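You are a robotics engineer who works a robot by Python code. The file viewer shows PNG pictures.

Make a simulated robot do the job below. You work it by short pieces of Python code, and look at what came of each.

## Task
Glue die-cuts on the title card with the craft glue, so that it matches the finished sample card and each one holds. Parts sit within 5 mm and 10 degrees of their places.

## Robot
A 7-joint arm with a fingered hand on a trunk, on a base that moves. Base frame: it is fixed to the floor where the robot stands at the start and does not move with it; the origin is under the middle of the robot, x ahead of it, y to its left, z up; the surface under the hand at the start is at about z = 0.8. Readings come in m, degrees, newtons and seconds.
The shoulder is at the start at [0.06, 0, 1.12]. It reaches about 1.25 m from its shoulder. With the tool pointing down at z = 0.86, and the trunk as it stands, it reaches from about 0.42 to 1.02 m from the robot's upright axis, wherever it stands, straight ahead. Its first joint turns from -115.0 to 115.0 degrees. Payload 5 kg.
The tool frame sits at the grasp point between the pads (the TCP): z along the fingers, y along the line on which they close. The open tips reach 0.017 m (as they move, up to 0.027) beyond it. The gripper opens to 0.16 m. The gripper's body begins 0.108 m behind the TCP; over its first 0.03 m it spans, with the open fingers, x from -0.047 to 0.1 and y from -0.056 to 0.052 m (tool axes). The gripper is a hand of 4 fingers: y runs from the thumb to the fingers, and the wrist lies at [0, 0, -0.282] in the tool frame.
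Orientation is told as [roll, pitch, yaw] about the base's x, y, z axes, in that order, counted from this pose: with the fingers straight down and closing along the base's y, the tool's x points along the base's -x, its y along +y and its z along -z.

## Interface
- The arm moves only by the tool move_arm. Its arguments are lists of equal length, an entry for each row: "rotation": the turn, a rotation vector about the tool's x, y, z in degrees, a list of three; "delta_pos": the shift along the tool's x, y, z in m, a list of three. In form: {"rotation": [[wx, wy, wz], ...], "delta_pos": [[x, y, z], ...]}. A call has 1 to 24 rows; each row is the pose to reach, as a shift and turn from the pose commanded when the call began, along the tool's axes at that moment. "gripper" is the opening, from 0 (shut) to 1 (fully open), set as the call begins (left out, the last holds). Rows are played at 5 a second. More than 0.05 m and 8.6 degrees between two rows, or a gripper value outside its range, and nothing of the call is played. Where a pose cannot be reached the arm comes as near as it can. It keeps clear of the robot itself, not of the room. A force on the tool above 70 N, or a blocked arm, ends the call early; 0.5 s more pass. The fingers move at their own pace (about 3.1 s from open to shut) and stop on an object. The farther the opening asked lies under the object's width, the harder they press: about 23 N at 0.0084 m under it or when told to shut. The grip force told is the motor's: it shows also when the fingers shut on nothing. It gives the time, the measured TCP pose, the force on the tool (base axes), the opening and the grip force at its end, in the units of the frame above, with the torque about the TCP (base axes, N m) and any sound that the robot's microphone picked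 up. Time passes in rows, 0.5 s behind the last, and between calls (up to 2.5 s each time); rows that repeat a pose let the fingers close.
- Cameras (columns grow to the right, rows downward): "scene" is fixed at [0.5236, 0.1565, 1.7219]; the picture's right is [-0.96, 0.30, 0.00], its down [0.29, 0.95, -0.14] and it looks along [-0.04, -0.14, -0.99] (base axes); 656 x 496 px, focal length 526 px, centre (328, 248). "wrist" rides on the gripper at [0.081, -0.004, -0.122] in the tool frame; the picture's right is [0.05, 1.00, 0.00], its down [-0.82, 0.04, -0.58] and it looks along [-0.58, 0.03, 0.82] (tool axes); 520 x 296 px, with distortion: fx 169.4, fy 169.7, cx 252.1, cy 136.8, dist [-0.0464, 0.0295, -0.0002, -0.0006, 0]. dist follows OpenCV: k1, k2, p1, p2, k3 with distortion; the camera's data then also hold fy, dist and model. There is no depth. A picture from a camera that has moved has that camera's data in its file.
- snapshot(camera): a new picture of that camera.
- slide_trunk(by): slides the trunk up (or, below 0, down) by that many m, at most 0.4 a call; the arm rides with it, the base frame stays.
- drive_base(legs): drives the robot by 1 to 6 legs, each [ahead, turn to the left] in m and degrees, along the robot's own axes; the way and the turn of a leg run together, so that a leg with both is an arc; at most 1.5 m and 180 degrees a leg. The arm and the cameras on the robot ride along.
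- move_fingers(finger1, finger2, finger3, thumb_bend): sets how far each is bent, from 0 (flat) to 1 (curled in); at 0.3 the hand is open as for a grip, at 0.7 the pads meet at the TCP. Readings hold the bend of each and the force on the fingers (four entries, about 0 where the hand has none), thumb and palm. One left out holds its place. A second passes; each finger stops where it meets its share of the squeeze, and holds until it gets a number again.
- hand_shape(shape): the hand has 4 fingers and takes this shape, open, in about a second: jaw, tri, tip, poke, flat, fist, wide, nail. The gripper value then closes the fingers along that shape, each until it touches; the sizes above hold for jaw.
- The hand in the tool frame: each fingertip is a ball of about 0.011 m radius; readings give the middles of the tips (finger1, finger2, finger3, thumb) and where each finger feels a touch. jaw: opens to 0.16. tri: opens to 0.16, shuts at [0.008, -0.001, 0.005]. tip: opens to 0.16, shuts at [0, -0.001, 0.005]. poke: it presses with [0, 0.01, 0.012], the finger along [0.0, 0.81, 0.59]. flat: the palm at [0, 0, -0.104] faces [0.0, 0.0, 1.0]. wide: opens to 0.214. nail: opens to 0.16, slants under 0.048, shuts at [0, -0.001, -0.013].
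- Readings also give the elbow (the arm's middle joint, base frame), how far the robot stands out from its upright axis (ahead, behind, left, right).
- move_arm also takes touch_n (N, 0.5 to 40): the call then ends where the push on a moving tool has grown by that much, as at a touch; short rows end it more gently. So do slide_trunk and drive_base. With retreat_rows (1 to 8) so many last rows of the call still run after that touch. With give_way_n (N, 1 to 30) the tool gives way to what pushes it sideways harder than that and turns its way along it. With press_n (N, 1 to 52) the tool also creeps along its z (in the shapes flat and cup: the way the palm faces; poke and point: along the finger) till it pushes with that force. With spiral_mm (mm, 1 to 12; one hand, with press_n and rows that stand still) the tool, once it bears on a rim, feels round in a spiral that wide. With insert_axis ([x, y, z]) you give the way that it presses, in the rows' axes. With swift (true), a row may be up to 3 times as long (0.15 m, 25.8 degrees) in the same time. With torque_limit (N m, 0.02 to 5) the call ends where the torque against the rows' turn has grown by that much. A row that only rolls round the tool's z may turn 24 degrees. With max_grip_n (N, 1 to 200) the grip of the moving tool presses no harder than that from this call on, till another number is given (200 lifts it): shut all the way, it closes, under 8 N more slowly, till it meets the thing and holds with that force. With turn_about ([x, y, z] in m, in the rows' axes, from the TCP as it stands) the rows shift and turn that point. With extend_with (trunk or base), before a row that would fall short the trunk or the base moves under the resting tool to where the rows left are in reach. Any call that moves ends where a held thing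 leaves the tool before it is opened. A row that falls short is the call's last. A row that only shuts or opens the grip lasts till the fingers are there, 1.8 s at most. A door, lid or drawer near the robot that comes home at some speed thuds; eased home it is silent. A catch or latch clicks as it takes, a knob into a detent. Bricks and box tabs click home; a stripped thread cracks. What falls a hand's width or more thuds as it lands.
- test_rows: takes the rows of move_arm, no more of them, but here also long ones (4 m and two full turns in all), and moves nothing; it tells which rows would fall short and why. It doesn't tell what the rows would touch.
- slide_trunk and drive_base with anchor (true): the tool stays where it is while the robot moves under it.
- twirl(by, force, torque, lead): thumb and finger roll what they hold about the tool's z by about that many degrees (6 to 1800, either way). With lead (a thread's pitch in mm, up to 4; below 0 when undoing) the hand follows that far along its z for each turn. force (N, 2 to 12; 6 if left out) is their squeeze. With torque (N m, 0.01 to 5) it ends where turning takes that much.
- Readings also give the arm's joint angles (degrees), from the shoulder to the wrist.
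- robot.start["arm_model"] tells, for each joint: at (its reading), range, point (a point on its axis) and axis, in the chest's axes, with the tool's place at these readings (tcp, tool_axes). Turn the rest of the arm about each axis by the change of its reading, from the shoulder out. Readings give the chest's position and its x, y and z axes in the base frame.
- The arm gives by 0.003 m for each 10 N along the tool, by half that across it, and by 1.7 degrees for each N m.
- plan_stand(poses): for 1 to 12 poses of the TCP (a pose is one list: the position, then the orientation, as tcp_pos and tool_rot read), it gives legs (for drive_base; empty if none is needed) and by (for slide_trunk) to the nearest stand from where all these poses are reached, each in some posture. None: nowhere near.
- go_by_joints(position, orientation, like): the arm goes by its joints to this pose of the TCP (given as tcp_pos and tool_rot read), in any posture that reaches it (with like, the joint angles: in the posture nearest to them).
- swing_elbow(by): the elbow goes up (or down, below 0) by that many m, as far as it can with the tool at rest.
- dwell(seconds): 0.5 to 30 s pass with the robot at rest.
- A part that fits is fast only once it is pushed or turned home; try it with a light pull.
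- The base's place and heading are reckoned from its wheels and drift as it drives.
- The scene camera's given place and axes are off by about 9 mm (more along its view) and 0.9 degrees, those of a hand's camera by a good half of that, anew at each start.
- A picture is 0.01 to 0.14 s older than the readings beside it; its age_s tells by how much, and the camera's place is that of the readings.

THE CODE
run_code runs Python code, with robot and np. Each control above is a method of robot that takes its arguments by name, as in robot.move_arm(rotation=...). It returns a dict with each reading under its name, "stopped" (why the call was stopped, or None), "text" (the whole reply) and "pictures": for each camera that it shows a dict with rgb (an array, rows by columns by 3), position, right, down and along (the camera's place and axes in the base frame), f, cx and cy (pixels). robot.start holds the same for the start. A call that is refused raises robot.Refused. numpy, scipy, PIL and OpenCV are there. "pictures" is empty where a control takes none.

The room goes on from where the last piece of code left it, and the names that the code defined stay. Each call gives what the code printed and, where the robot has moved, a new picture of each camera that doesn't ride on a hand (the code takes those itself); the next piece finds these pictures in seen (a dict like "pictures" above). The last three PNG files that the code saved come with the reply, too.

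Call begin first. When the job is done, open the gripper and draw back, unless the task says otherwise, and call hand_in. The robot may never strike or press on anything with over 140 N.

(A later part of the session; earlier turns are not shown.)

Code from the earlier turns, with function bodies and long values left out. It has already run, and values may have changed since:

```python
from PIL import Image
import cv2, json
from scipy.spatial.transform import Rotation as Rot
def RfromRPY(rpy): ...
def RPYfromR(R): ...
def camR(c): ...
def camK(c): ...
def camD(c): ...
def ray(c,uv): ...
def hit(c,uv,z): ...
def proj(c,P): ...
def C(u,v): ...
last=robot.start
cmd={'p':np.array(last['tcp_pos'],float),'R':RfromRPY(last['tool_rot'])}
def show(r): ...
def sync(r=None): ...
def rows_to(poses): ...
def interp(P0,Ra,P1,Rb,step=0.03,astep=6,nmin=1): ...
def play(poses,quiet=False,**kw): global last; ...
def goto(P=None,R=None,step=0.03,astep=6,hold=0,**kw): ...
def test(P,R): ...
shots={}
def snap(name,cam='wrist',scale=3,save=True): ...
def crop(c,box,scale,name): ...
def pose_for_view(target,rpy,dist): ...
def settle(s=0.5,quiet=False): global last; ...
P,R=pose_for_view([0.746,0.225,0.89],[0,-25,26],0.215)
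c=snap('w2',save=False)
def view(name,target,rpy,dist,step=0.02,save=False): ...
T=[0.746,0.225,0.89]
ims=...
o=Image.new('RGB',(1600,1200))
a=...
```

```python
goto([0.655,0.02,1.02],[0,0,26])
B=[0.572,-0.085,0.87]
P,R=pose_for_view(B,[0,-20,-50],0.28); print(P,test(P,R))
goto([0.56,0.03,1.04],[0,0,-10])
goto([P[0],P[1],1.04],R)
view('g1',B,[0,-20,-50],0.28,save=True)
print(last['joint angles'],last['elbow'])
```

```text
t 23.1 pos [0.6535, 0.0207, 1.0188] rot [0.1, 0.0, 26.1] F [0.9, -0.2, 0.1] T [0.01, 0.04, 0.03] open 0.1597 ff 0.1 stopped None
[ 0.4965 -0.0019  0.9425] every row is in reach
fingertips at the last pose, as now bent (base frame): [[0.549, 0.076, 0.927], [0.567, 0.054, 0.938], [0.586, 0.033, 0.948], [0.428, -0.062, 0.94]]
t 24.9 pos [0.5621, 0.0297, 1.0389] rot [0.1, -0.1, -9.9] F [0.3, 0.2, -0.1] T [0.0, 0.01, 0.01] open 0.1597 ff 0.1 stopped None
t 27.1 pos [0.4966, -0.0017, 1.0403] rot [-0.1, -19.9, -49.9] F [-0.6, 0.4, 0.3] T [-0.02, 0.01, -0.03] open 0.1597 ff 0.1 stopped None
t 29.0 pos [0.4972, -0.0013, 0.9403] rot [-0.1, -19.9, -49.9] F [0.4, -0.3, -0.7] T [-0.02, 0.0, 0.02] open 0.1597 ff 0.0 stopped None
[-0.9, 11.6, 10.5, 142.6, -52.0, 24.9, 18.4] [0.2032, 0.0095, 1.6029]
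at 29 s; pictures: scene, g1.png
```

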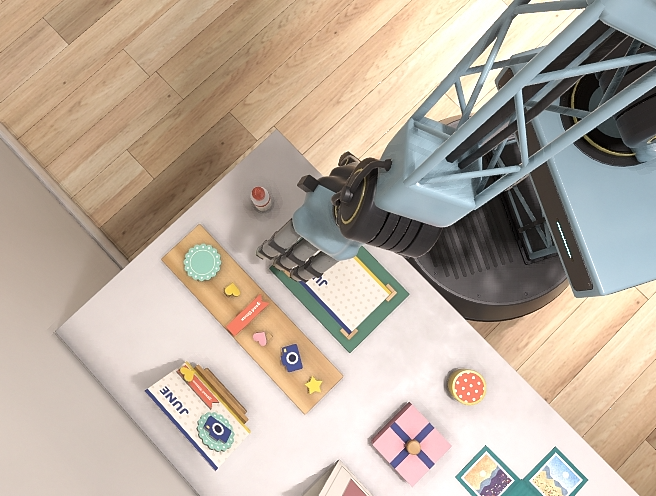

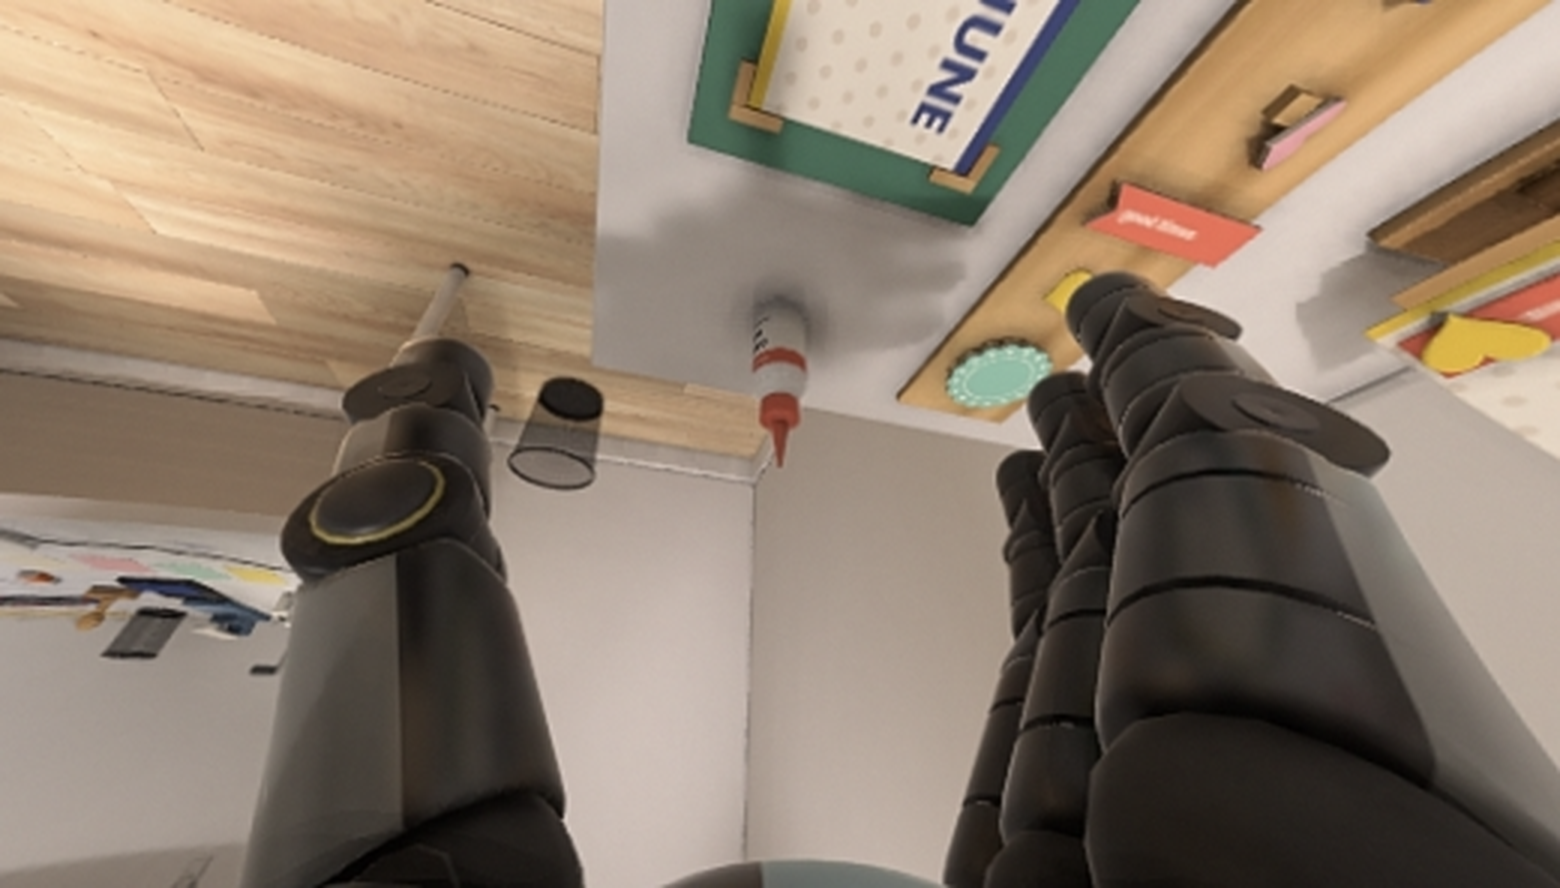

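```python
crop(shots['g1'],(220,80,300,170),12,'g1c')
for rpy,d in [([0,-20,0],0.24),([0,-35,0],0.24),([0,-45,10],0.24),([0,-45,26],0.24),([0,-30,26],0.24)]:
    P,R=pose_for_view(B,rpy,d); print(rpy,P,test(P,R))
```

```text
[0, -20, 0] [ 0.4927 -0.0882  0.9197] would fall short: row 1 (row 1: joint 4 at its end (1 is at the shoulder); short by 0.044 m and 25.0 degrees; the last pose is in reach with the trunk moved by -0.05 m; with extend_with the robot looks for a place from which the rows are in reach)
fingertips at the last pose, as now bent (base frame): [[0.467, 0.002, 0.905], [0.495, 0.002, 0.915], [0.524, 0.002, 0.925], [0.495, -0.18, 0.917]]
[0, -35, 0] [ 0.4825 -0.0882  0.8975] would fall short: row 1 (row 1: joint 4 at its end (1 is at the shoulder); short by 0.078 m and 41.0 degrees; the last pose is in reach with the trunk moved by -0.25 m; with extend_with the robot looks for a place from which the rows are in reach)
fingertips at the last pose, as now bent (base frame): [[0.462, 0.002, 0.876], [0.487, 0.002, 0.893], [0.511, 0.002, 0.911], [0.486, -0.18, 0.895]]
[0, -45, 10] [ 0.4811 -0.1043  0.8815] would fall short: row 1 (row 1: joint 4 at its end (1 is at the shoulder); short by 0.103 m and 55.0 degrees; the last pose is in reach with the trunk moved by 0.25 m; with extend_with the robot looks for a place from which the rows are in reach)
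fingertips at the last pose, as now bent (base frame): [[0.45, -0.019, 0.857], [0.47, -0.015, 0.878], [0.491, -0.011, 0.899], [0.501, -0.195, 0.88]]
[0, -45, 26] [ 0.4899 -0.1286  0.8815] would fall short: row 1 (row 1: joint 4 at its end (1 is at the shoulder); short by 0.123 m and 70.0 degrees; the last pose is in reach with the trunk moved by 0.1 m; with extend_with the robot looks for a place from which the rows are in reach)
fingertips at the last pose, as now bent (base frame): [[0.436, -0.055, 0.857], [0.455, -0.046, 0.878], [0.474, -0.037, 0.899], [0.534, -0.21, 0.88]]
[0, -30, 26] [ 0.4954 -0.1259  0.9052] would fall short: row 1 (row 1: joint 4 at its end (1 is at the shoulder); short by 0.104 m and 62.0 degrees; another posture of the arm reaches the last pose; with extend_with the robot looks for a place from which the rows are in reach)
fingertips at the last pose, as now bent (base frame): [[0.436, -0.055, 0.886], [0.459, -0.044, 0.901], [0.483, -0.032, 0.916], [0.539, -0.208, 0.903]]
at 29 s; pictures: scene, g1c.png
```

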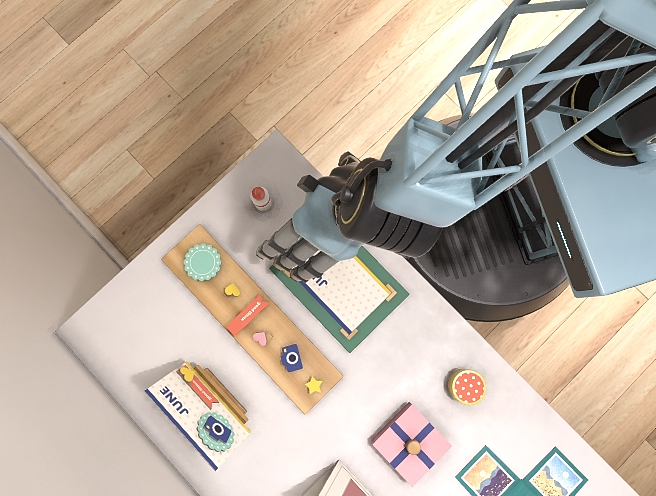

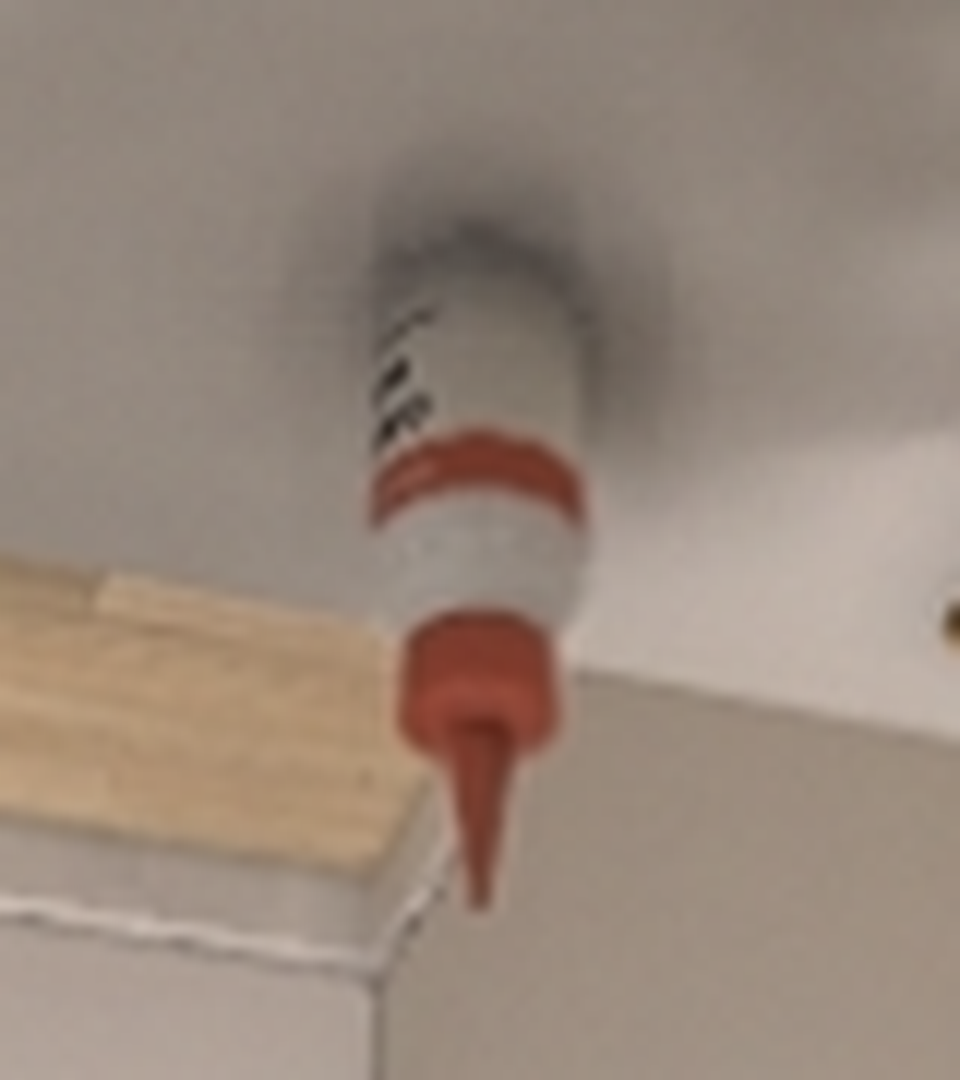

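```python
am=robot.start['arm_model']
Q0=np.array(am['at']); LIM=np.array(am['range']); PT=np.array(am['point']); AX=np.array(am['axis']); AX/=np.linalg.norm(AX,axis=1,keepdims=True)
TCP0=np.array(am['tcp']); TA0=np.array(am['tool_axes']).T
def fk(q,chest):
    R=np.eye(3); t=np.zeros(3); pts=[];axs=[]
    for i in range(7):
        pts.append(R@PT[i]+t+chest); axs.append(R@AX[i])
        Ri=Rot.from_rotvec(AX[i]*np.radians(q[i]-Q0[i])).as_matrix()
        t=R@(PT[i]-Ri@PT[i])+t; R=R@Ri
    return R@TCP0+t+chest,R@TA0,np.array(pts),np.array(axs)
print(fk(last['joint angles'],np.array(last['chest position']))[:2],last['tcp_pos'],RfromRPY(last['tool_rot']),last['chest position'])
MID=LIM.mean(1); HALF=(LIM[:,1]-LIM[:,0])/2
def ik(P,R,chest,q,it=150,null=0.3):
    q=np.array(q,float)
    for k in range(it):
        p_,R_,pts,axs=fk(q,chest)
        e=np.r_[P-p_,0.3*Rot.from_matrix(R@R_.T).as_rotvec()]
        J=np.r_[np.cross(axs,p_-pts).T,0.3*axs.T]
        Jp=J.T@np.linalg.inv(J@J.T+1e-4*np.eye(6))
        g=-((q-MID)/HALF)**7*null*(1 if k<it-15 else 0)
        dq=Jp@e+(np.eye(7)-Jp@J)@g
        m=np.abs(dq).max()
        if m>0.3: dq*=0.3/m
        q=np.clip(q+np.degrees(dq),LIM[:,0],LIM[:,1])
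    return q,np.linalg.norm(e),pts
def Rhand(az,down,camup=True):
    # fingers point at azimuth az, 'down' degrees below level
    a,d=np.radians(az),np.radians(down)
    z=np.array([np.cos(a)*np.cos(d),np.sin(a)*np.cos(d),-np.sin(d)])
    x=np.array([np.cos(a)*np.sin(d),np.sin(a)*np.sin(d),np.cos(d)])*(1 if camup else -1)
    return np.array([x,np.cross(z,x),z]).T
rng=np.random.default_rng(0)
for back in [0.2]:
  for h in [1.12,1.0]:
    for az in [-10,10,26]:
      ch=np.array([-back,0,h]); sols=[]
      for k in range(8):
        q,e,pts=ik(np.array([0.572,-0.085,0.845]),Rhand(az,5),ch,MID+HALF*rng.uniform(-.8,.8,7),it=80)
        if e<1e-3 and not any(np.abs(q-s).max()<20 for s in sols): sols.append(q); print(back,h,az,q.round(),pts[3].round(2))
```

```text
(array([ 0.4969, -0.0022,  0.9411]), array([[-0.6065,  0.7643,  0.219 ],
       [ 0.7188,  0.6448, -0.2598],
       [-0.3398, -0.0001, -0.9405]])) [0.4972, -0.0013, 0.9403] [[-0.6057  0.7653  0.2179]
 [ 0.7192  0.6437 -0.2615]
 [-0.3404 -0.0016 -0.9403]] [-0.0, 0.0001, 1.1205]
0.2 1.12 -10 [  54.   83.   50.  127.  161.   85. -145.] [ 0.18 -0.39  1.15]
0.2 1.12 -10 [ -54.   97.  -59.  127. -153.   69.  -19.] [0.18 0.38 1.04]
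0.2 1.12 -10 [ -73.  143.  -79.  127.   18.  -47. -141.] [-0.02  0.27  0.72]
0.2 1.12 10 [ -59.  145.  -83.  125.   37.  -73. -153.] [0.04 0.22 0.71]
0.2 1.12 10 [  48.   68.   32.  125.  143.   73. -119.] [ 0.2  -0.34  1.27]
0.2 1.12 10 [ 58.  75.  42. 125. -38. -66.  51.] [ 0.15 -0.4   1.22]
0.2 1.12 10 [  94.  152.   87.  125. -160.   35.  100.] [-0.11 -0.23  0.68]
0.2 1.12 10 [ 27.  61.  10. 125. -31. -85.  80.] [ 0.27 -0.2   1.33]
0.2 1.12 10 [ 87. 124.  74. 125. -14. -33. -23.] [-0.08 -0.41  0.83]
0.2 1.12 26 [ 44.  64.  21. 119. -58. -69.  79.] [ 0.21 -0.31  1.31]
0.2 1.12 26 [  49.   65.   26.  119.  121.   65. -104.] [ 0.18 -0.34  1.29]
0.2 1.12 26 [ 89. 120.  77. 119.  21. -11. -54.] [-0.09 -0.43  0.86]
0.2 1.12 26 [ 86. 113.  73. 119. -18. -11.  -9.] [-0.07 -0.45  0.92]
0.2 1.12 26 [ 71.  83.  51. 119. -63. -39.  58.] [ 0.06 -0.46  1.15]
0.2 1.0 -10 [ 19.  45.  15. 134.   3. -84.  79.] [ 0.23 -0.11  1.32]
0.2 1.0 -10 [ 71. 113.  83. 134. -13. -73. -13.] [ 0.05 -0.42  0.8 ]
0.2 1.0 -10 [-23.  49. -30. 134.  10. -80. 112.] [0.24 0.13 1.3 ]
0.2 1.0 10 [ 38.  48.  23. 132. -30. -73.  77.] [ 0.18 -0.23  1.31]
0.2 1.0 10 [  3.  46. -15. 132. -24. -86. 101.] [ 0.25 -0.03  1.32]
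0.2 1.0 10 [ 79.  95.  74. 132. -15. -44.   7.] [-0.   -0.48  0.95]
0.2 1.0 10 [  36.   47.   21.  132.  150.   74. -101.] [ 0.19 -0.22  1.31]
0.2 1.0 10 [  80.  145.  103.  132. -158.   48.  109.] [-0.05 -0.28  0.6 ]
0.2 1.0 26 [  61.   58.   43.  125.  123.   52. -104.] [ 0.1  -0.37  1.24]
0.2 1.0 26 [ -33.  141. -107.  125. -139.   97.   36.] [0.15 0.14 0.62]
0.2 1.0 26 [ 29.  46.   5. 125. 128.  76. -85.] [ 0.2  -0.18  1.32]
0.2 1.0 26 [ -33.  142. -108.  125.   41.  -96. -143.] [0.15 0.14 0.61]
0.2 1.0 26 [ 26.  46.   2. 125. -52. -78.  96.] [ 0.21 -0.17  1.32]
at 29 s; pictures: none, as the robot has not moved
```

```python
goto([0.50,0.02,1.06],[0,-5,-30])
goto([0.60,0.05,1.08],[0,0,10])
last=robot.drive_base(legs=[[-0.2,0]]); print(last['text']); sync()
```

```text
t 30.3 pos [0.4998, 0.0176, 1.0586] rot [0.0, -5.2, -30.0] F [0.4, -0.4, -0.2] T [0.03, -0.01, -0.04] open 0.1597 ff 0.0 stopped None
t 32.3 pos [0.6016, 0.0501, 1.0811] rot [0.1, 0.1, 10.2] F [0.1, 1.0, 0.0] T [0.03, 0.0, 0.02] open 0.1597 ff 0.0 stopped None
t: 34.0
tcp_pos: [0.4094, 0.0488, 1.0811]
tool_rot: [0.0, -0.1, 9.9]
wrist_force: [-0.1, 0.4, -0.1]
torque: [0.04, 0.02, 0.01]
opening: 0.1597
finger_force: 0.1
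shape: jaw
bend: [0.3, 0.3, 0.3, 0.3]
finger forces: [0.1, 0.0, 0.0, 0.1, 0.0, 0.0]
fingertips: [[0.0295, 0.0899, 0.0064], [-0.0004, 0.0897, 0.0062], [-0.0299, 0.0901, 0.0058], [-0.0004, -0.0928, 0.0039]]
joint angles: [14.4, 12.9, 22.4, 114.1, -5.9, 54.0, -89.1]
elbow: [0.0169, -0.0217, 1.5967]
trunk travel left (down, up): [-0.475, 0.515]
robot x, y, heading: [-0.1889, -0.0007, -0.2]
stands out: [0.66, 0.31, 0.35, 0.35]
chest position: [-0.193, -0.0002, 1.1212]
chest axes: [[1.0, -0.0031, 0.0004], [0.0031, 1.0, -0.0001], [-0.0004, 0.0001, 1.0]]
at 34 s; pictures: scene
```

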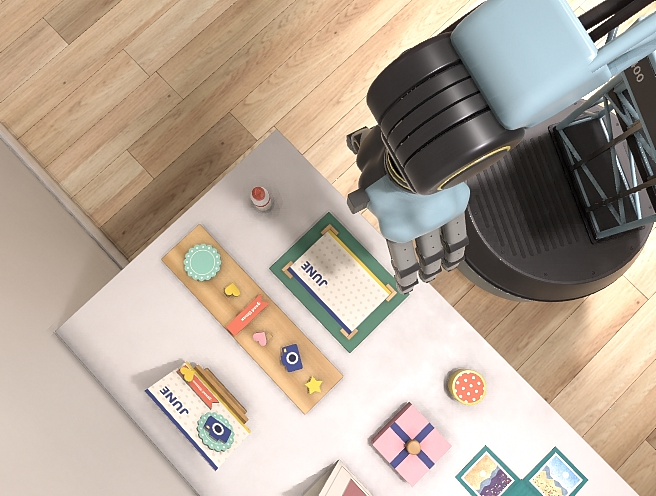

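```python
settle()
B=[0.572,-0.085,0.85]
P,R=pose_for_view(B,[0,-35,26],0.20); print(P,test(P,R))
goto([0.44,-0.15,1.04],[0,-20,26])
P1,R=pose_for_view(B,[0,-35,26],0.27)
goto(P1,R); settle(); snap('g2',save=False)
goto(P,R,step=0.015); settle(); c=snap('g3')
Image.fromarray(c['rgb']).crop((210,70,300,200)).rotate(180).resize((900,1300),Image.LANCZOS).save('g3c.png')
print(last['joint angles'])
```

```text
t 34.5 pos [0.4111, 0.0489, 1.0801] rot [0.0, -0.1, 9.9] F [-0.6, -0.1, -1.1] T [-0.02, -0.01, -0.03] open 0.1597 ff 0.1 stopped None
[ 0.5263 -0.1095  0.864 ] every row is in reach
fingertips at the last pose, as now bent (base frame): [[0.468, -0.038, 0.841], [0.49, -0.027, 0.858], [0.512, -0.016, 0.876], [0.569, -0.191, 0.86]]
t 36.4 pos [0.4416, -0.1481, 1.0379] rot [0.1, -20.1, 25.9] F [0.1, 0.2, 0.9] T [-0.02, -0.02, -0.02] open 0.1597 ff 0.0 stopped None
t 38.0 pos [0.4694, -0.1407, 0.886] rot [0.4, -34.9, 25.9] F [-0.2, -0.2, 0.5] T [-0.04, 0.01, -0.01] open 0.1597 ff 0.1 stopped None
t 38.5 pos [0.4697, -0.1404, 0.8856] rot [0.4, -34.9, 25.9] F [-0.3, 0.1, 0.2] T [0.0, 0.0, 0.02] open 0.1597 ff 0.0 stopped None
t 39.9 pos [0.526, -0.1089, 0.8637] rot [0.4, -34.9, 25.9] F [-0.4, 0.1, -0.3] T [0.01, 0.01, -0.01] open 0.1597 ff 0.0 stopped None
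t 40.4 pos [0.526, -0.1088, 0.8636] rot [0.4, -34.9, 25.9] F [0.5, 0.1, -0.9] T [-0.01, -0.01, 0.0] open 0.1597 ff 0.1 stopped None
[53.0, 43.9, 41.4, 121.6, 11.9, -0.4, -154.3]
at 40 s; pictures: scene, g3.png, g3c.png
```

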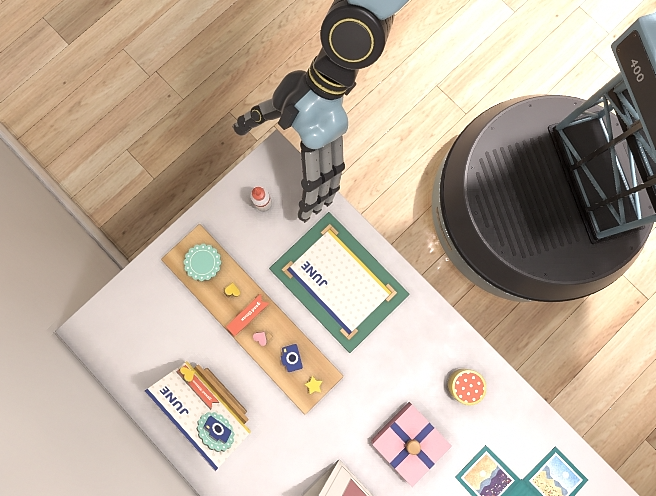

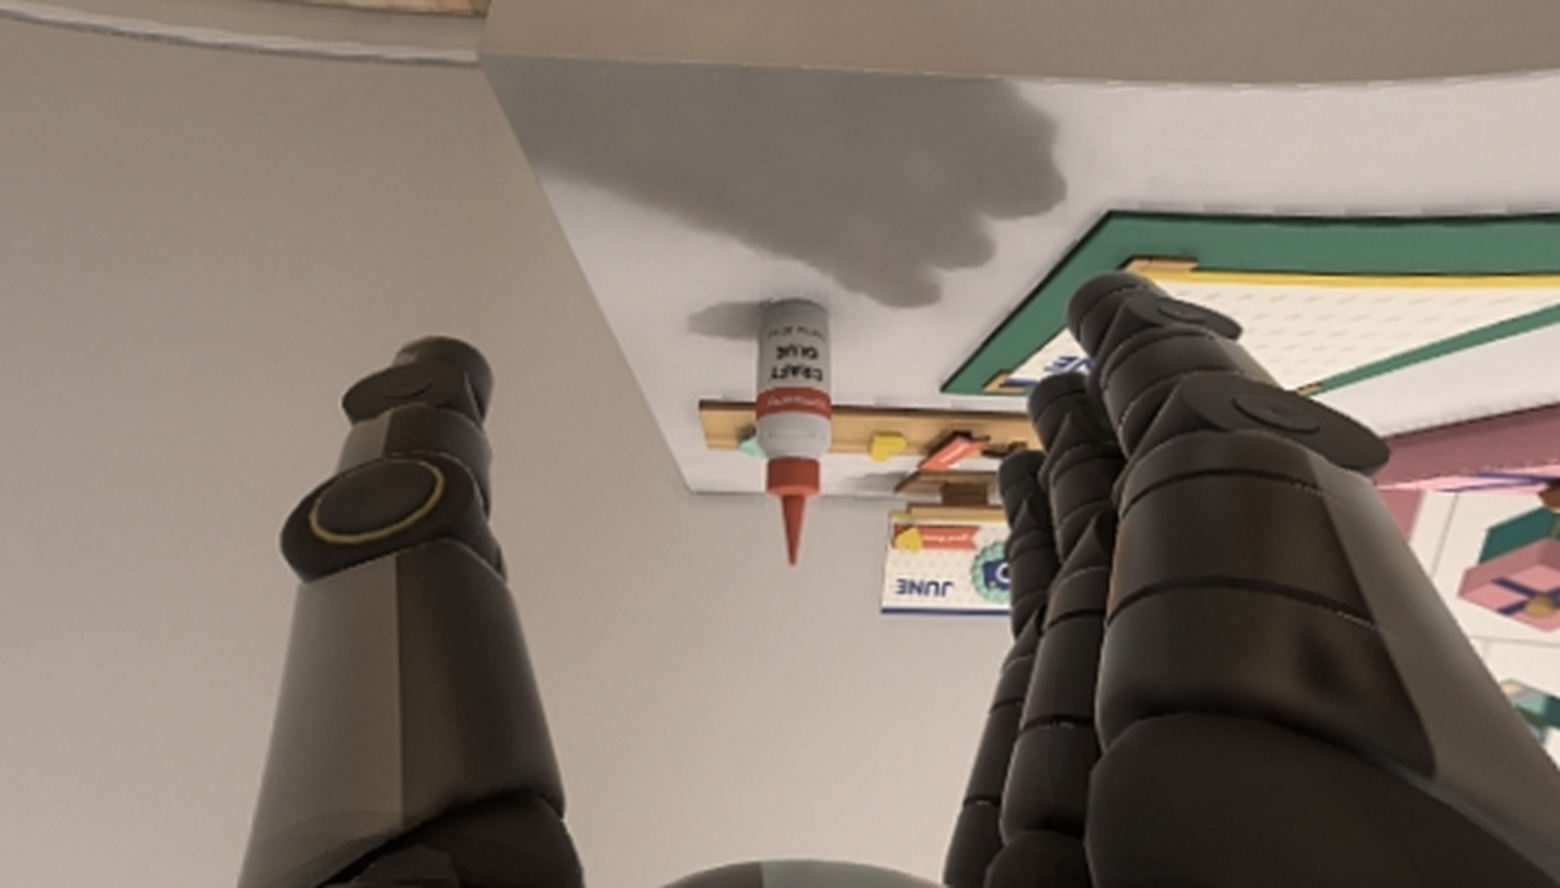

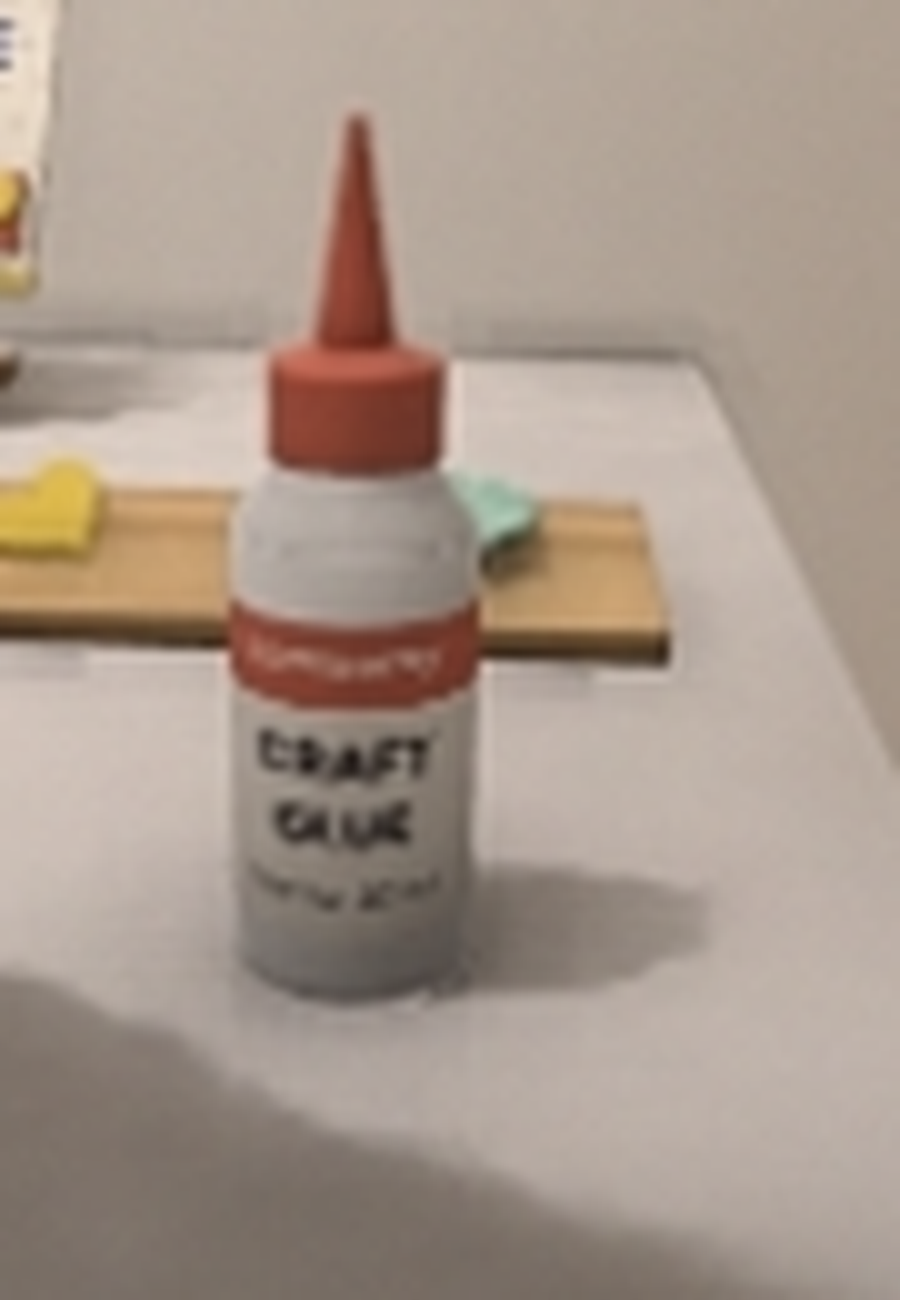

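```python
goto(P1,R,step=0.02)
goto([0.45,-0.12,1.0],[0,-10,26])
goto([0.46,0.08,1.0],[0,0,26])
CC=np.array([0.483,0.091,0.803])
view('k1',CC,[0,0,26],0.24,step=0.03); print(last['joint angles'])
view('k2',CC,[0,25,26],0.24,step=0.03); print(last['joint angles'])
view('k3',CC,[0,15,70],0.25,step=0.03); print(last['joint angles'])
view('k4',CC,[0,0,70],0.25,step=0.03); print(last['joint angles'])
view('k5',CC,[0,10,-20],0.25,step=0.03); print(last['joint angles'])
view('k6',CC,[0,0,-65],0.25,step=0.03); print(last['joint angles'])
def sheet(names,fn,cols=2,scale=1.5):
    w,h=int(520*scale),int(296*scale)
    o=Image.new('RGB',(w*cols,h*((len(names)+cols-1)//cols)))
    for i,k in enumerate(names): o.paste(Image.fromarray(shots[k]['rgb']).resize((w,h),Image.LANCZOS),((i%cols)*w,(i//cols)*h))
    o.save(fn+'.png')
sheet(['k1','k2','k3','k4','k5','k6'],'sheet')
```

```text
t 41.8 pos [0.47, -0.1417, 0.8868] rot [0.3, -34.9, 25.9] F [1.5, 0.4, 0.3] T [0.01, 0.02, 0.05] open 0.1597 ff 0.0 stopped None
t 43.3 pos [0.4513, -0.123, 0.9985] rot [0.1, -10.1, 26.0] F [0.5, 0.7, -0.1] T [0.04, 0.0, 0.01] open 0.1597 ff 0.1 stopped None
t 45.2 pos [0.4593, 0.0795, 1.0008] rot [0.1, -0.2, 25.6] F [0.4, 0.2, 0.0] T [0.0, 0.0, -0.04] open 0.1597 ff 0.1 stopped None
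t 47.2 pos [0.4347, 0.0638, 0.8753] rot [0.1, -0.2, 25.7] F [-0.5, -0.2, -0.4] T [-0.03, -0.02, 0.03] open 0.1597 ff 0.1 stopped None
[10.5, 32.1, 20.7, 118.0, -20.0, 33.0, -91.8]
t 49.1 pos [0.4662, 0.0787, 0.894] rot [0.2, 25.0, 25.9] F [-0.4, 0.6, -1.2] T [0.0, 0.01, -0.02] open 0.1597 ff 0.0 stopped None
[2.5, 44.4, 18.8, 94.3, -19.1, 69.4, -91.0]
t 51.8 pos [0.4738, 0.0524, 0.898] rot [-0.1, 14.7, 70.1] F [-0.6, 0.0, -0.2] T [-0.02, 0.0, -0.02] open 0.1597 ff 0.1 stopped None
[8.6, 37.5, 25.6, 106.7, -35.5, 53.0, -121.7]
t 53.4 pos [0.4645, 0.032, 0.8841] rot [0.1, 0.0, 70.1] F [1.0, -0.7, -0.2] T [-0.02, 0.01, -0.01] open 0.1597 ff 0.1 stopped None
[21.8, 35.9, 31.6, 113.6, -29.5, 38.5, -131.7]
t 57.6 pos [0.4377, 0.1034, 0.8933] rot [0.0, 9.8, -19.9] F [1.1, -1.1, -1.3] T [0.01, -0.03, 0.01] open 0.1597 ff 0.1 stopped None
[1.8, 33.8, 12.9, 109.9, -3.3, 45.7, -58.3]
t 60.1 pos [0.454, 0.1488, 0.885] rot [-0.1, 0.2, -64.9] F [-0.2, 0.2, -0.3] T [-0.03, 0.02, -0.01] open 0.1597 ff 0.1 stopped None
[-15.6, 32.5, -1.6, 112.4, 1.7, 35.3, -12.3]
at 60 s; pictures: scene, sheet.png
```

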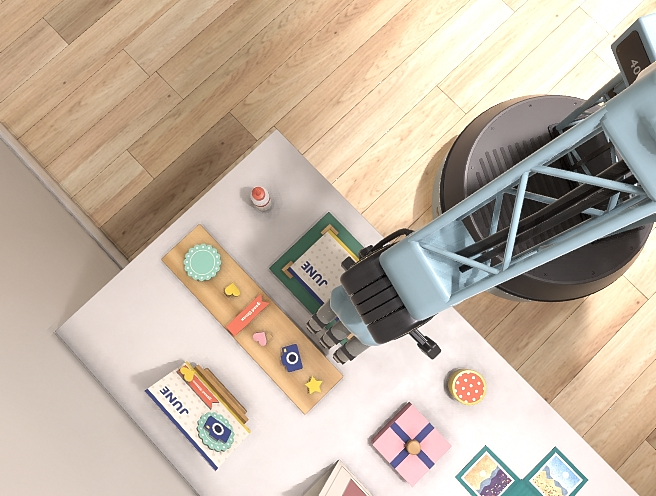

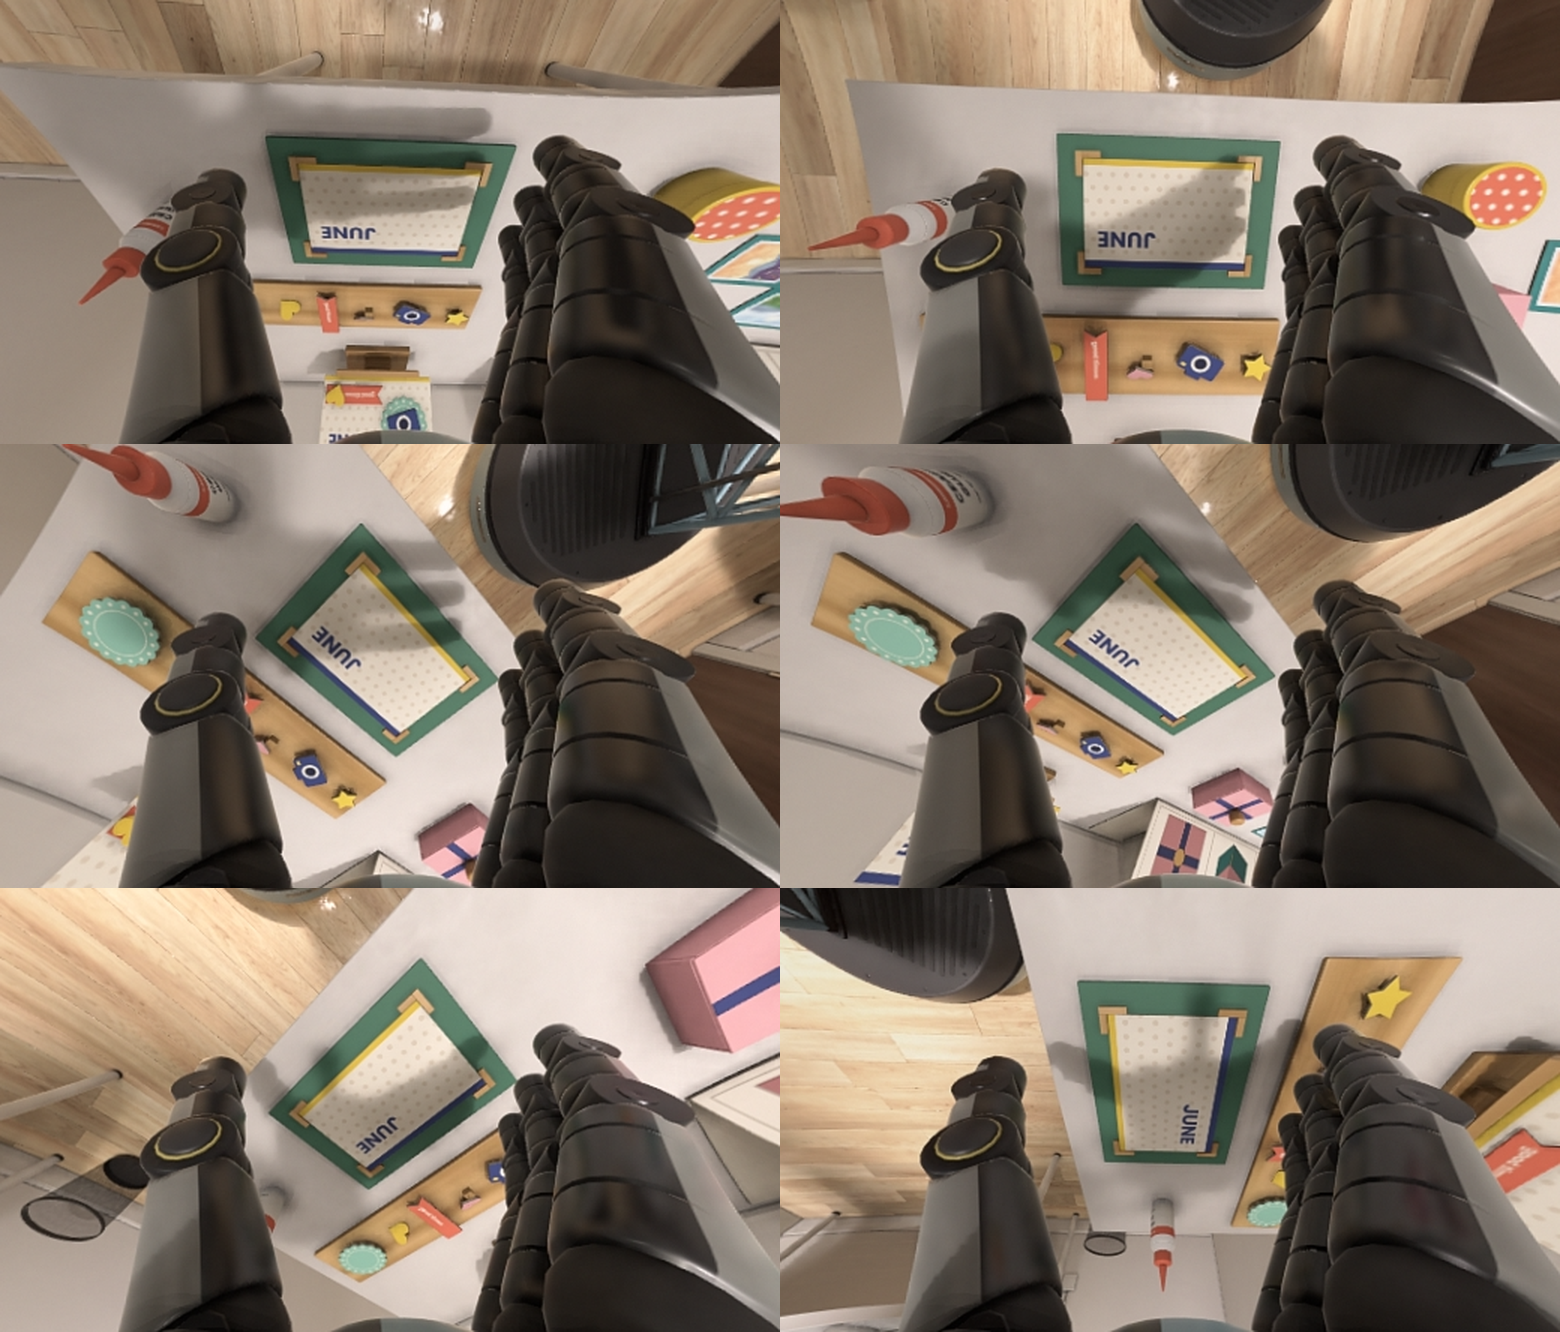

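```python
from scipy.optimize import least_squares
from scipy import ndimage as ndi
def frame2(o,ang):
    a=np.radians(ang)   # ang: azimuth of the card's up
    return np.array(o,float),np.array([np.sin(a),-np.cos(a),0]),np.array([np.cos(a),np.sin(a),0])
def rectify(c,fr,w,h,res=0.00025,interp=cv2.INTER_CUBIC):
    o,ex,ey=fr
    nx,ny=int(round(w/res)),int(round(h/res))
    X,Y=np.meshgrid((np.arange(nx)-(nx-1)/2)*res,-(np.arange(ny)-(ny-1)/2)*res)
    P=o+X[...,None]*ex+Y[...,None]*ey
    uv=proj(c,P.reshape(-1,3)).reshape(ny,nx,2).astype(np.float32)
    return cv2.remap(c['rgb'],uv[...,0],uv[...,1],interp),P,uv
def hp(img,s=16):
    g=np.log(img.astype(np.float32)+12)
    g=g[...,0]*0.4+g[...,1]*0.3+g[...,2]*0.3
    return cv2.GaussianBlur(g,(0,0),1.5)-cv2.GaussianBlur(g,(0,0),s)
fr0=frame2([0.483,0.091,0.803],27)
names=['k1','k2','k3','k4','k5','k6']
rs=[rectify(shots[k],fr0,0.24,0.18,res=0.0005)[0] for k in names]
Image.fromarray(np.vstack([np.hstack(rs[:3]),np.hstack(rs[3:])])).save('rect.png')
for k in names:
    c=shots[k]; print(k,c['R'].T@(c['position']-c['tcp']),np.degrees(Rot.from_matrix(c['R'].T@camR(c)).as_rotvec()))
```

```text
k1 [ 0.0813 -0.004  -0.123 ] [-28.1143 -26.7446  83.8984]
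k2 [ 0.0819 -0.0027 -0.1228] [-28.0864 -26.7386  84.1048]
k3 [ 0.0815 -0.0042 -0.1228] [-28.1202 -26.6719  84.1238]
k4 [ 0.0799 -0.0043 -0.1229] [-28.1113 -26.8408  84.0495]
k5 [ 0.0827 -0.0022 -0.1228] [-28.0888 -26.6678  83.9927]
k6 [ 0.0805 -0.0045 -0.1218] [-28.0985 -26.821   84.2006]
at 60 s; pictures: rect.png
```

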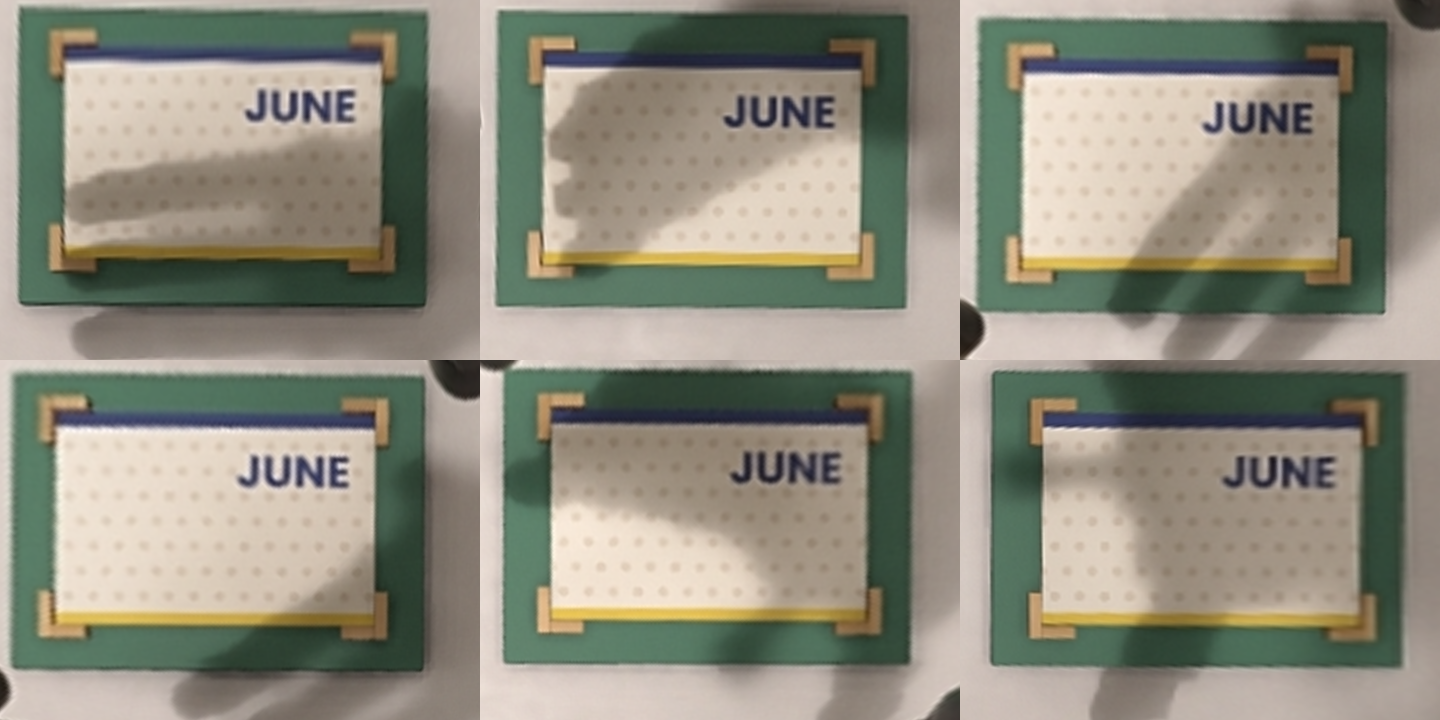

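```python
def plane_pt(fr,xy):
    xy=np.array(xy,float); return fr[0]+xy[...,0:1]*fr[1]+xy[...,1:2]*fr[2]
def sample(c,P,ch=None):
    uv=proj(c,P.reshape(-1,3)); a=c['rgb'].astype(float)
    out=np.stack([ndi.map_coordinates(a[...,i],[uv[:,1],uv[:,0]],order=1,mode='nearest') for i in range(3)],-1)
    return out.reshape(P.shape[:-1]+(3,))
def edge_line(c,fr,p0,p1,wt,rng_=0.004,n=30):
    p0,p1=np.array(p0),np.array(p1); d=(p1-p0)/np.linalg.norm(p1-p0); nn=np.array([-d[1],d[0]])
    s=np.arange(-rng_,rng_,0.0001); pts=[]
    for t in np.linspace(0,1,n):
        b=p0+(p1-p0)*t
        v=sample(c,plane_pt(fr,b+s[:,None]*nn))@np.array(wt,float)
        g=np.gradient(ndi.gaussian_filter1d(v,4)); i=np.argmax(g)
        lo,hi=max(0,i-18),min(len(s),i+19); w_=np.clip(g[lo:hi]-0.3*g[i],0,None)
        pts.append(b+nn*(s[lo:hi]@w_/w_.sum()))
    pts=np.array(pts)
    l=cv2.fitLine(pts.astype(np.float32)*1000,cv2.DIST_HUBER,0.3,0.001,0.001).ravel().astype(float)
    return l[2:]/1000,l[:2]
def isect(a,b):
    t=np.linalg.solve(np.c_[a[1],-b[1]],b[0]-a[0]); return a[0]+a[1]*t[0]
def card_corners(c,fr,cx=0,cy=0,rg=0.007):
    o=np.array([cx,cy])
    L=edge_line(c,fr,o+[-0.079,0.028],o+[-0.079,-0.028],[1,0,0],rg)   # normal +x, into card
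    Rr=edge_line(c,fr,o+[0.079,-0.028],o+[0.079,0.028],[1,0,0],rg)
    Tt=edge_line(c,fr,o+[-0.07,0.046],o+[0.07,0.046],[-1,-1,0],rg)     # cream->blue going +y
    Bb=edge_line(c,fr,o+[-0.055,-0.053],o+[0.055,-0.053],[1,0,0],rg)   # green->yellow going +y
    return np.array([isect(L,Bb),isect(Rr,Bb),isect(Rr,Tt),isect(L,Tt)])
obs={}
for k in names:
    q=card_corners(shots[k],fr0,-0.006,0.01); obs[k]=proj(shots[k],plane_pt(fr0,q)); print(k,(q*1000).round(1).ravel())
def adj(c,d,use_tcp=False):
    c=dict(c); Rt=c['R']
    Rc=camR(c); pos=np.array(c['position'])
    if use_tcp:
        Rc=Rt@RC_NOM; pos=c['tcp']+Rt@PC_NOM
    Rc=Rc@Rot.from_rotvec(d[3:6]).as_matrix()
    c['position']=pos+Rt@d[:3]; c['right'],c['down'],c['along']=Rc.T
    return c
PC_NOM=np.mean([shots[k]['R'].T@(shots[k]['position']-shots[k]['tcp']) for k in shots if k[0] in 'kbwg'],0)
RC_NOM=Rot.from_matrix([shots[k]['R'].T@camR(shots[k]) for k in shots if k[0] in 'kbwg']).mean().as_matrix()
print(PC_NOM)
def cardmodel(x):
    fr=frame2(x[:3],x[3]); w,h=x[4],x[5]
    return plane_pt(fr,[[-w/2,0],[w/2,0],[w/2,h],[-w/2,h]])
for ut in [False,True]:
    def res(x):
        Pm=cardmodel(x[6:])
        return np.r_[np.concatenate([(proj(adj(shots[k],x[:6],ut),Pm)-obs[k]).ravel() for k in names]),x[:3]/0.005*0.4,x[3:6]/0.009*0.4]
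    s=least_squares(res,np.r_[np.zeros(6),0.44,0.07,0.803,27,0.157,0.098],x_scale=[.001]*9+[1,.001,.001])
    print(ut,s.x,np.sqrt(np.mean(s.fun**2)),np.sqrt(np.diag(np.linalg.inv(s.jac.T@s.jac)))*0.4)
```

```text
k1 [-87.6 -38.9  70.5 -39.6  70.9  58.4 -87.8  59.6]
k2 [-88.4 -42.   70.1 -42.9  70.6  55.1 -88.2  56.5]
k3 [-88.9 -44.5  68.8 -45.4  69.4  52.2 -88.5  53.5]
k4 [-90.9 -41.8  67.2 -43.1  67.7  55.4 -90.9  56.8]
k5 [-84.3 -39.8  73.1 -40.4  73.7  57.5 -84.4  58.4]
k6 [-78.8 -42.1  79.1 -43.4  78.4  55.7 -79.2  56.2]
[ 0.0812 -0.0036 -0.1223]
False [ 0.0004 -0.0012  0.0011 -0.0021 -0.0053  0.0052  0.4417  0.0769  0.8099 26.3448  0.1525  0.0948] 0.2859073901036459 [0.003  0.0012 0.0039 0.0037 0.0049 0.0073 0.0009 0.0005 0.0008 0.463  0.003  0.0019]
True [ 0.004  -0.0032 -0.0019  0.0024 -0.0017  0.0013  0.4405  0.0751  0.8052 26.6137  0.1576  0.098 ] 0.39617197597869785 [0.003  0.0013 0.0038 0.0037 0.0049 0.0073 0.0009 0.0005 0.0008 0.4613 0.003  0.0019]
at 60 s; pictures: none, as the robot has not moved
```

```python
goto([0.45,0.10,0.93],[0,0,26]); 
def shape(s):
    global last
    last=robot.hand_shape(shape=s); return last
def grip(g,n=1,quiet=True,**kw):
    return play([(cmd['p'].copy(),cmd['R'])]*n,gripper=g,quiet=quiet,**kw)
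def tips(): return np.array(last['fingertips'])
shape('nail'); print(last['text'])
for o in [0.075,0.062,0.048,0.035,0.025,0.015,0.0]:
    grip(o/0.16,2); settle(quiet=True)
    print(o,last['t'],last['opening'],last['bend'],last['fingertips'],last['finger forces'])
    snap('n%d'%(o*1000),save=False)
sheet(['n75','n62','n48','n35','n25','n0'],'sheet')
```

```text
t 63.7 pos [0.451, 0.102, 0.9299] rot [-0.1, 0.1, 26.1] F [1.3, -0.1, -0.2] T [-0.03, -0.01, -0.02] open 0.1597 ff 0.0 stopped None
t: 64.6
tcp_pos: [0.451, 0.1018, 0.9298]
tool_rot: [0.0, 0.1, 26.0]
wrist_force: [0.1, -0.2, -0.5]
torque: [-0.02, 0.02, 0.01]
opening: 0.1597
finger_force: 0.2
shape: nail
bend: [0.03, 0.3, 0.03, 0.27]
finger forces: [0.0, 0.1, 0.1, 0.2, 0.1, 0.0]
fingertips: [[0.0298, 0.1212, -0.0116], [-0.0004, 0.0897, 0.0062], [-0.03, 0.1231, -0.014], [-0.0003, -0.093, 0.004]]
joint angles: [8.0, 29.3, 22.4, 113.6, -17.0, 40.3, -91.3]
elbow: [0.1478, -0.0254, 1.5348]
trunk travel left (down, up): [-0.476, 0.514]
robot x, y, heading: [-0.1884, -0.0007, -0.2]
stands out: [0.71, 0.31, 0.35, 0.35]
chest position: [-0.1921, -0.0003, 1.1204]
chest axes: [[1.0, -0.0031, -0.0001], [0.0031, 1.0, -0.0001], [0.0001, 0.0001, 1.0]]
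0.075 67.9 0.0746 [0.01, 0.51, 0.01, 0.51] [[0.0299, 0.1247, -0.0138], [-0.0002, 0.0489, 0.0067], [-0.0299, 0.1253, -0.0145], [-0.0006, -0.0504, 0.004]] [0.0, 0.0, 0.0, 0.1, 0.0, 0.0]
0.062 69.5 0.0617 [0.01, 0.56, 0.02, 0.43] [[0.0305, 0.1254, -0.0148], [-0.0005, 0.0407, -0.0007], [-0.0308, 0.1228, -0.0135], [0.0001, -0.0431, -0.0026]] [0.0, 0.1, 0.1, 0.0, 0.0, 0.0]
0.048 71.5 0.0487 [0.03, 0.62, 0.01, 0.45] [[0.0306, 0.1223, -0.0124], [-0.0005, 0.0355, -0.0123], [-0.0298, 0.1249, -0.0151], [0.0002, -0.0367, -0.0136]] [0.0, 0.0, 0.0, 0.0, 0.0, 0.1]
0.035 73.5 0.0348 [0.01, 0.66, 0.01, 0.51] [[0.0301, 0.1247, -0.0151], [-0.0003, 0.0281, -0.0119], [-0.0302, 0.1253, -0.0148], [0.0003, -0.0301, -0.0136]] [0.0, 0.0, 0.0, 0.0, 0.0, 0.0]
0.025 75.6 0.0243 [0.02, 0.7, 0.01, 0.54] [[0.0306, 0.125, -0.0158], [0.0005, 0.0221, -0.0118], [-0.03, 0.1255, -0.0146], [0.0003, -0.0249, -0.0135]] [0.0, 0.0, 0.0, 0.0, 0.0, 0.0]
0.015 77.6 0.0141 [0.03, 0.72, 0.01, 0.57] [[0.0302, 0.1225, -0.0129], [0.0, 0.017, -0.0122], [-0.03, 0.1255, -0.0146], [0.0009, -0.0198, -0.0136]] [0.0, 0.0, 0.1, 0.0, 0.0, 0.0]
0.0 79.6 0.0 [0.14, 0.76, 0.16, 0.86] [[0.0299, 0.1106, -0.0031], [-0.0001, 0.006, -0.0121], [-0.0302, 0.107, -0.0009], [0.0001, -0.0116, -0.0158]] [0.0, 0.0, 0.1, 0.1, 0.0, 0.0]
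at 80 s; pictures: scene, sheet.png
```

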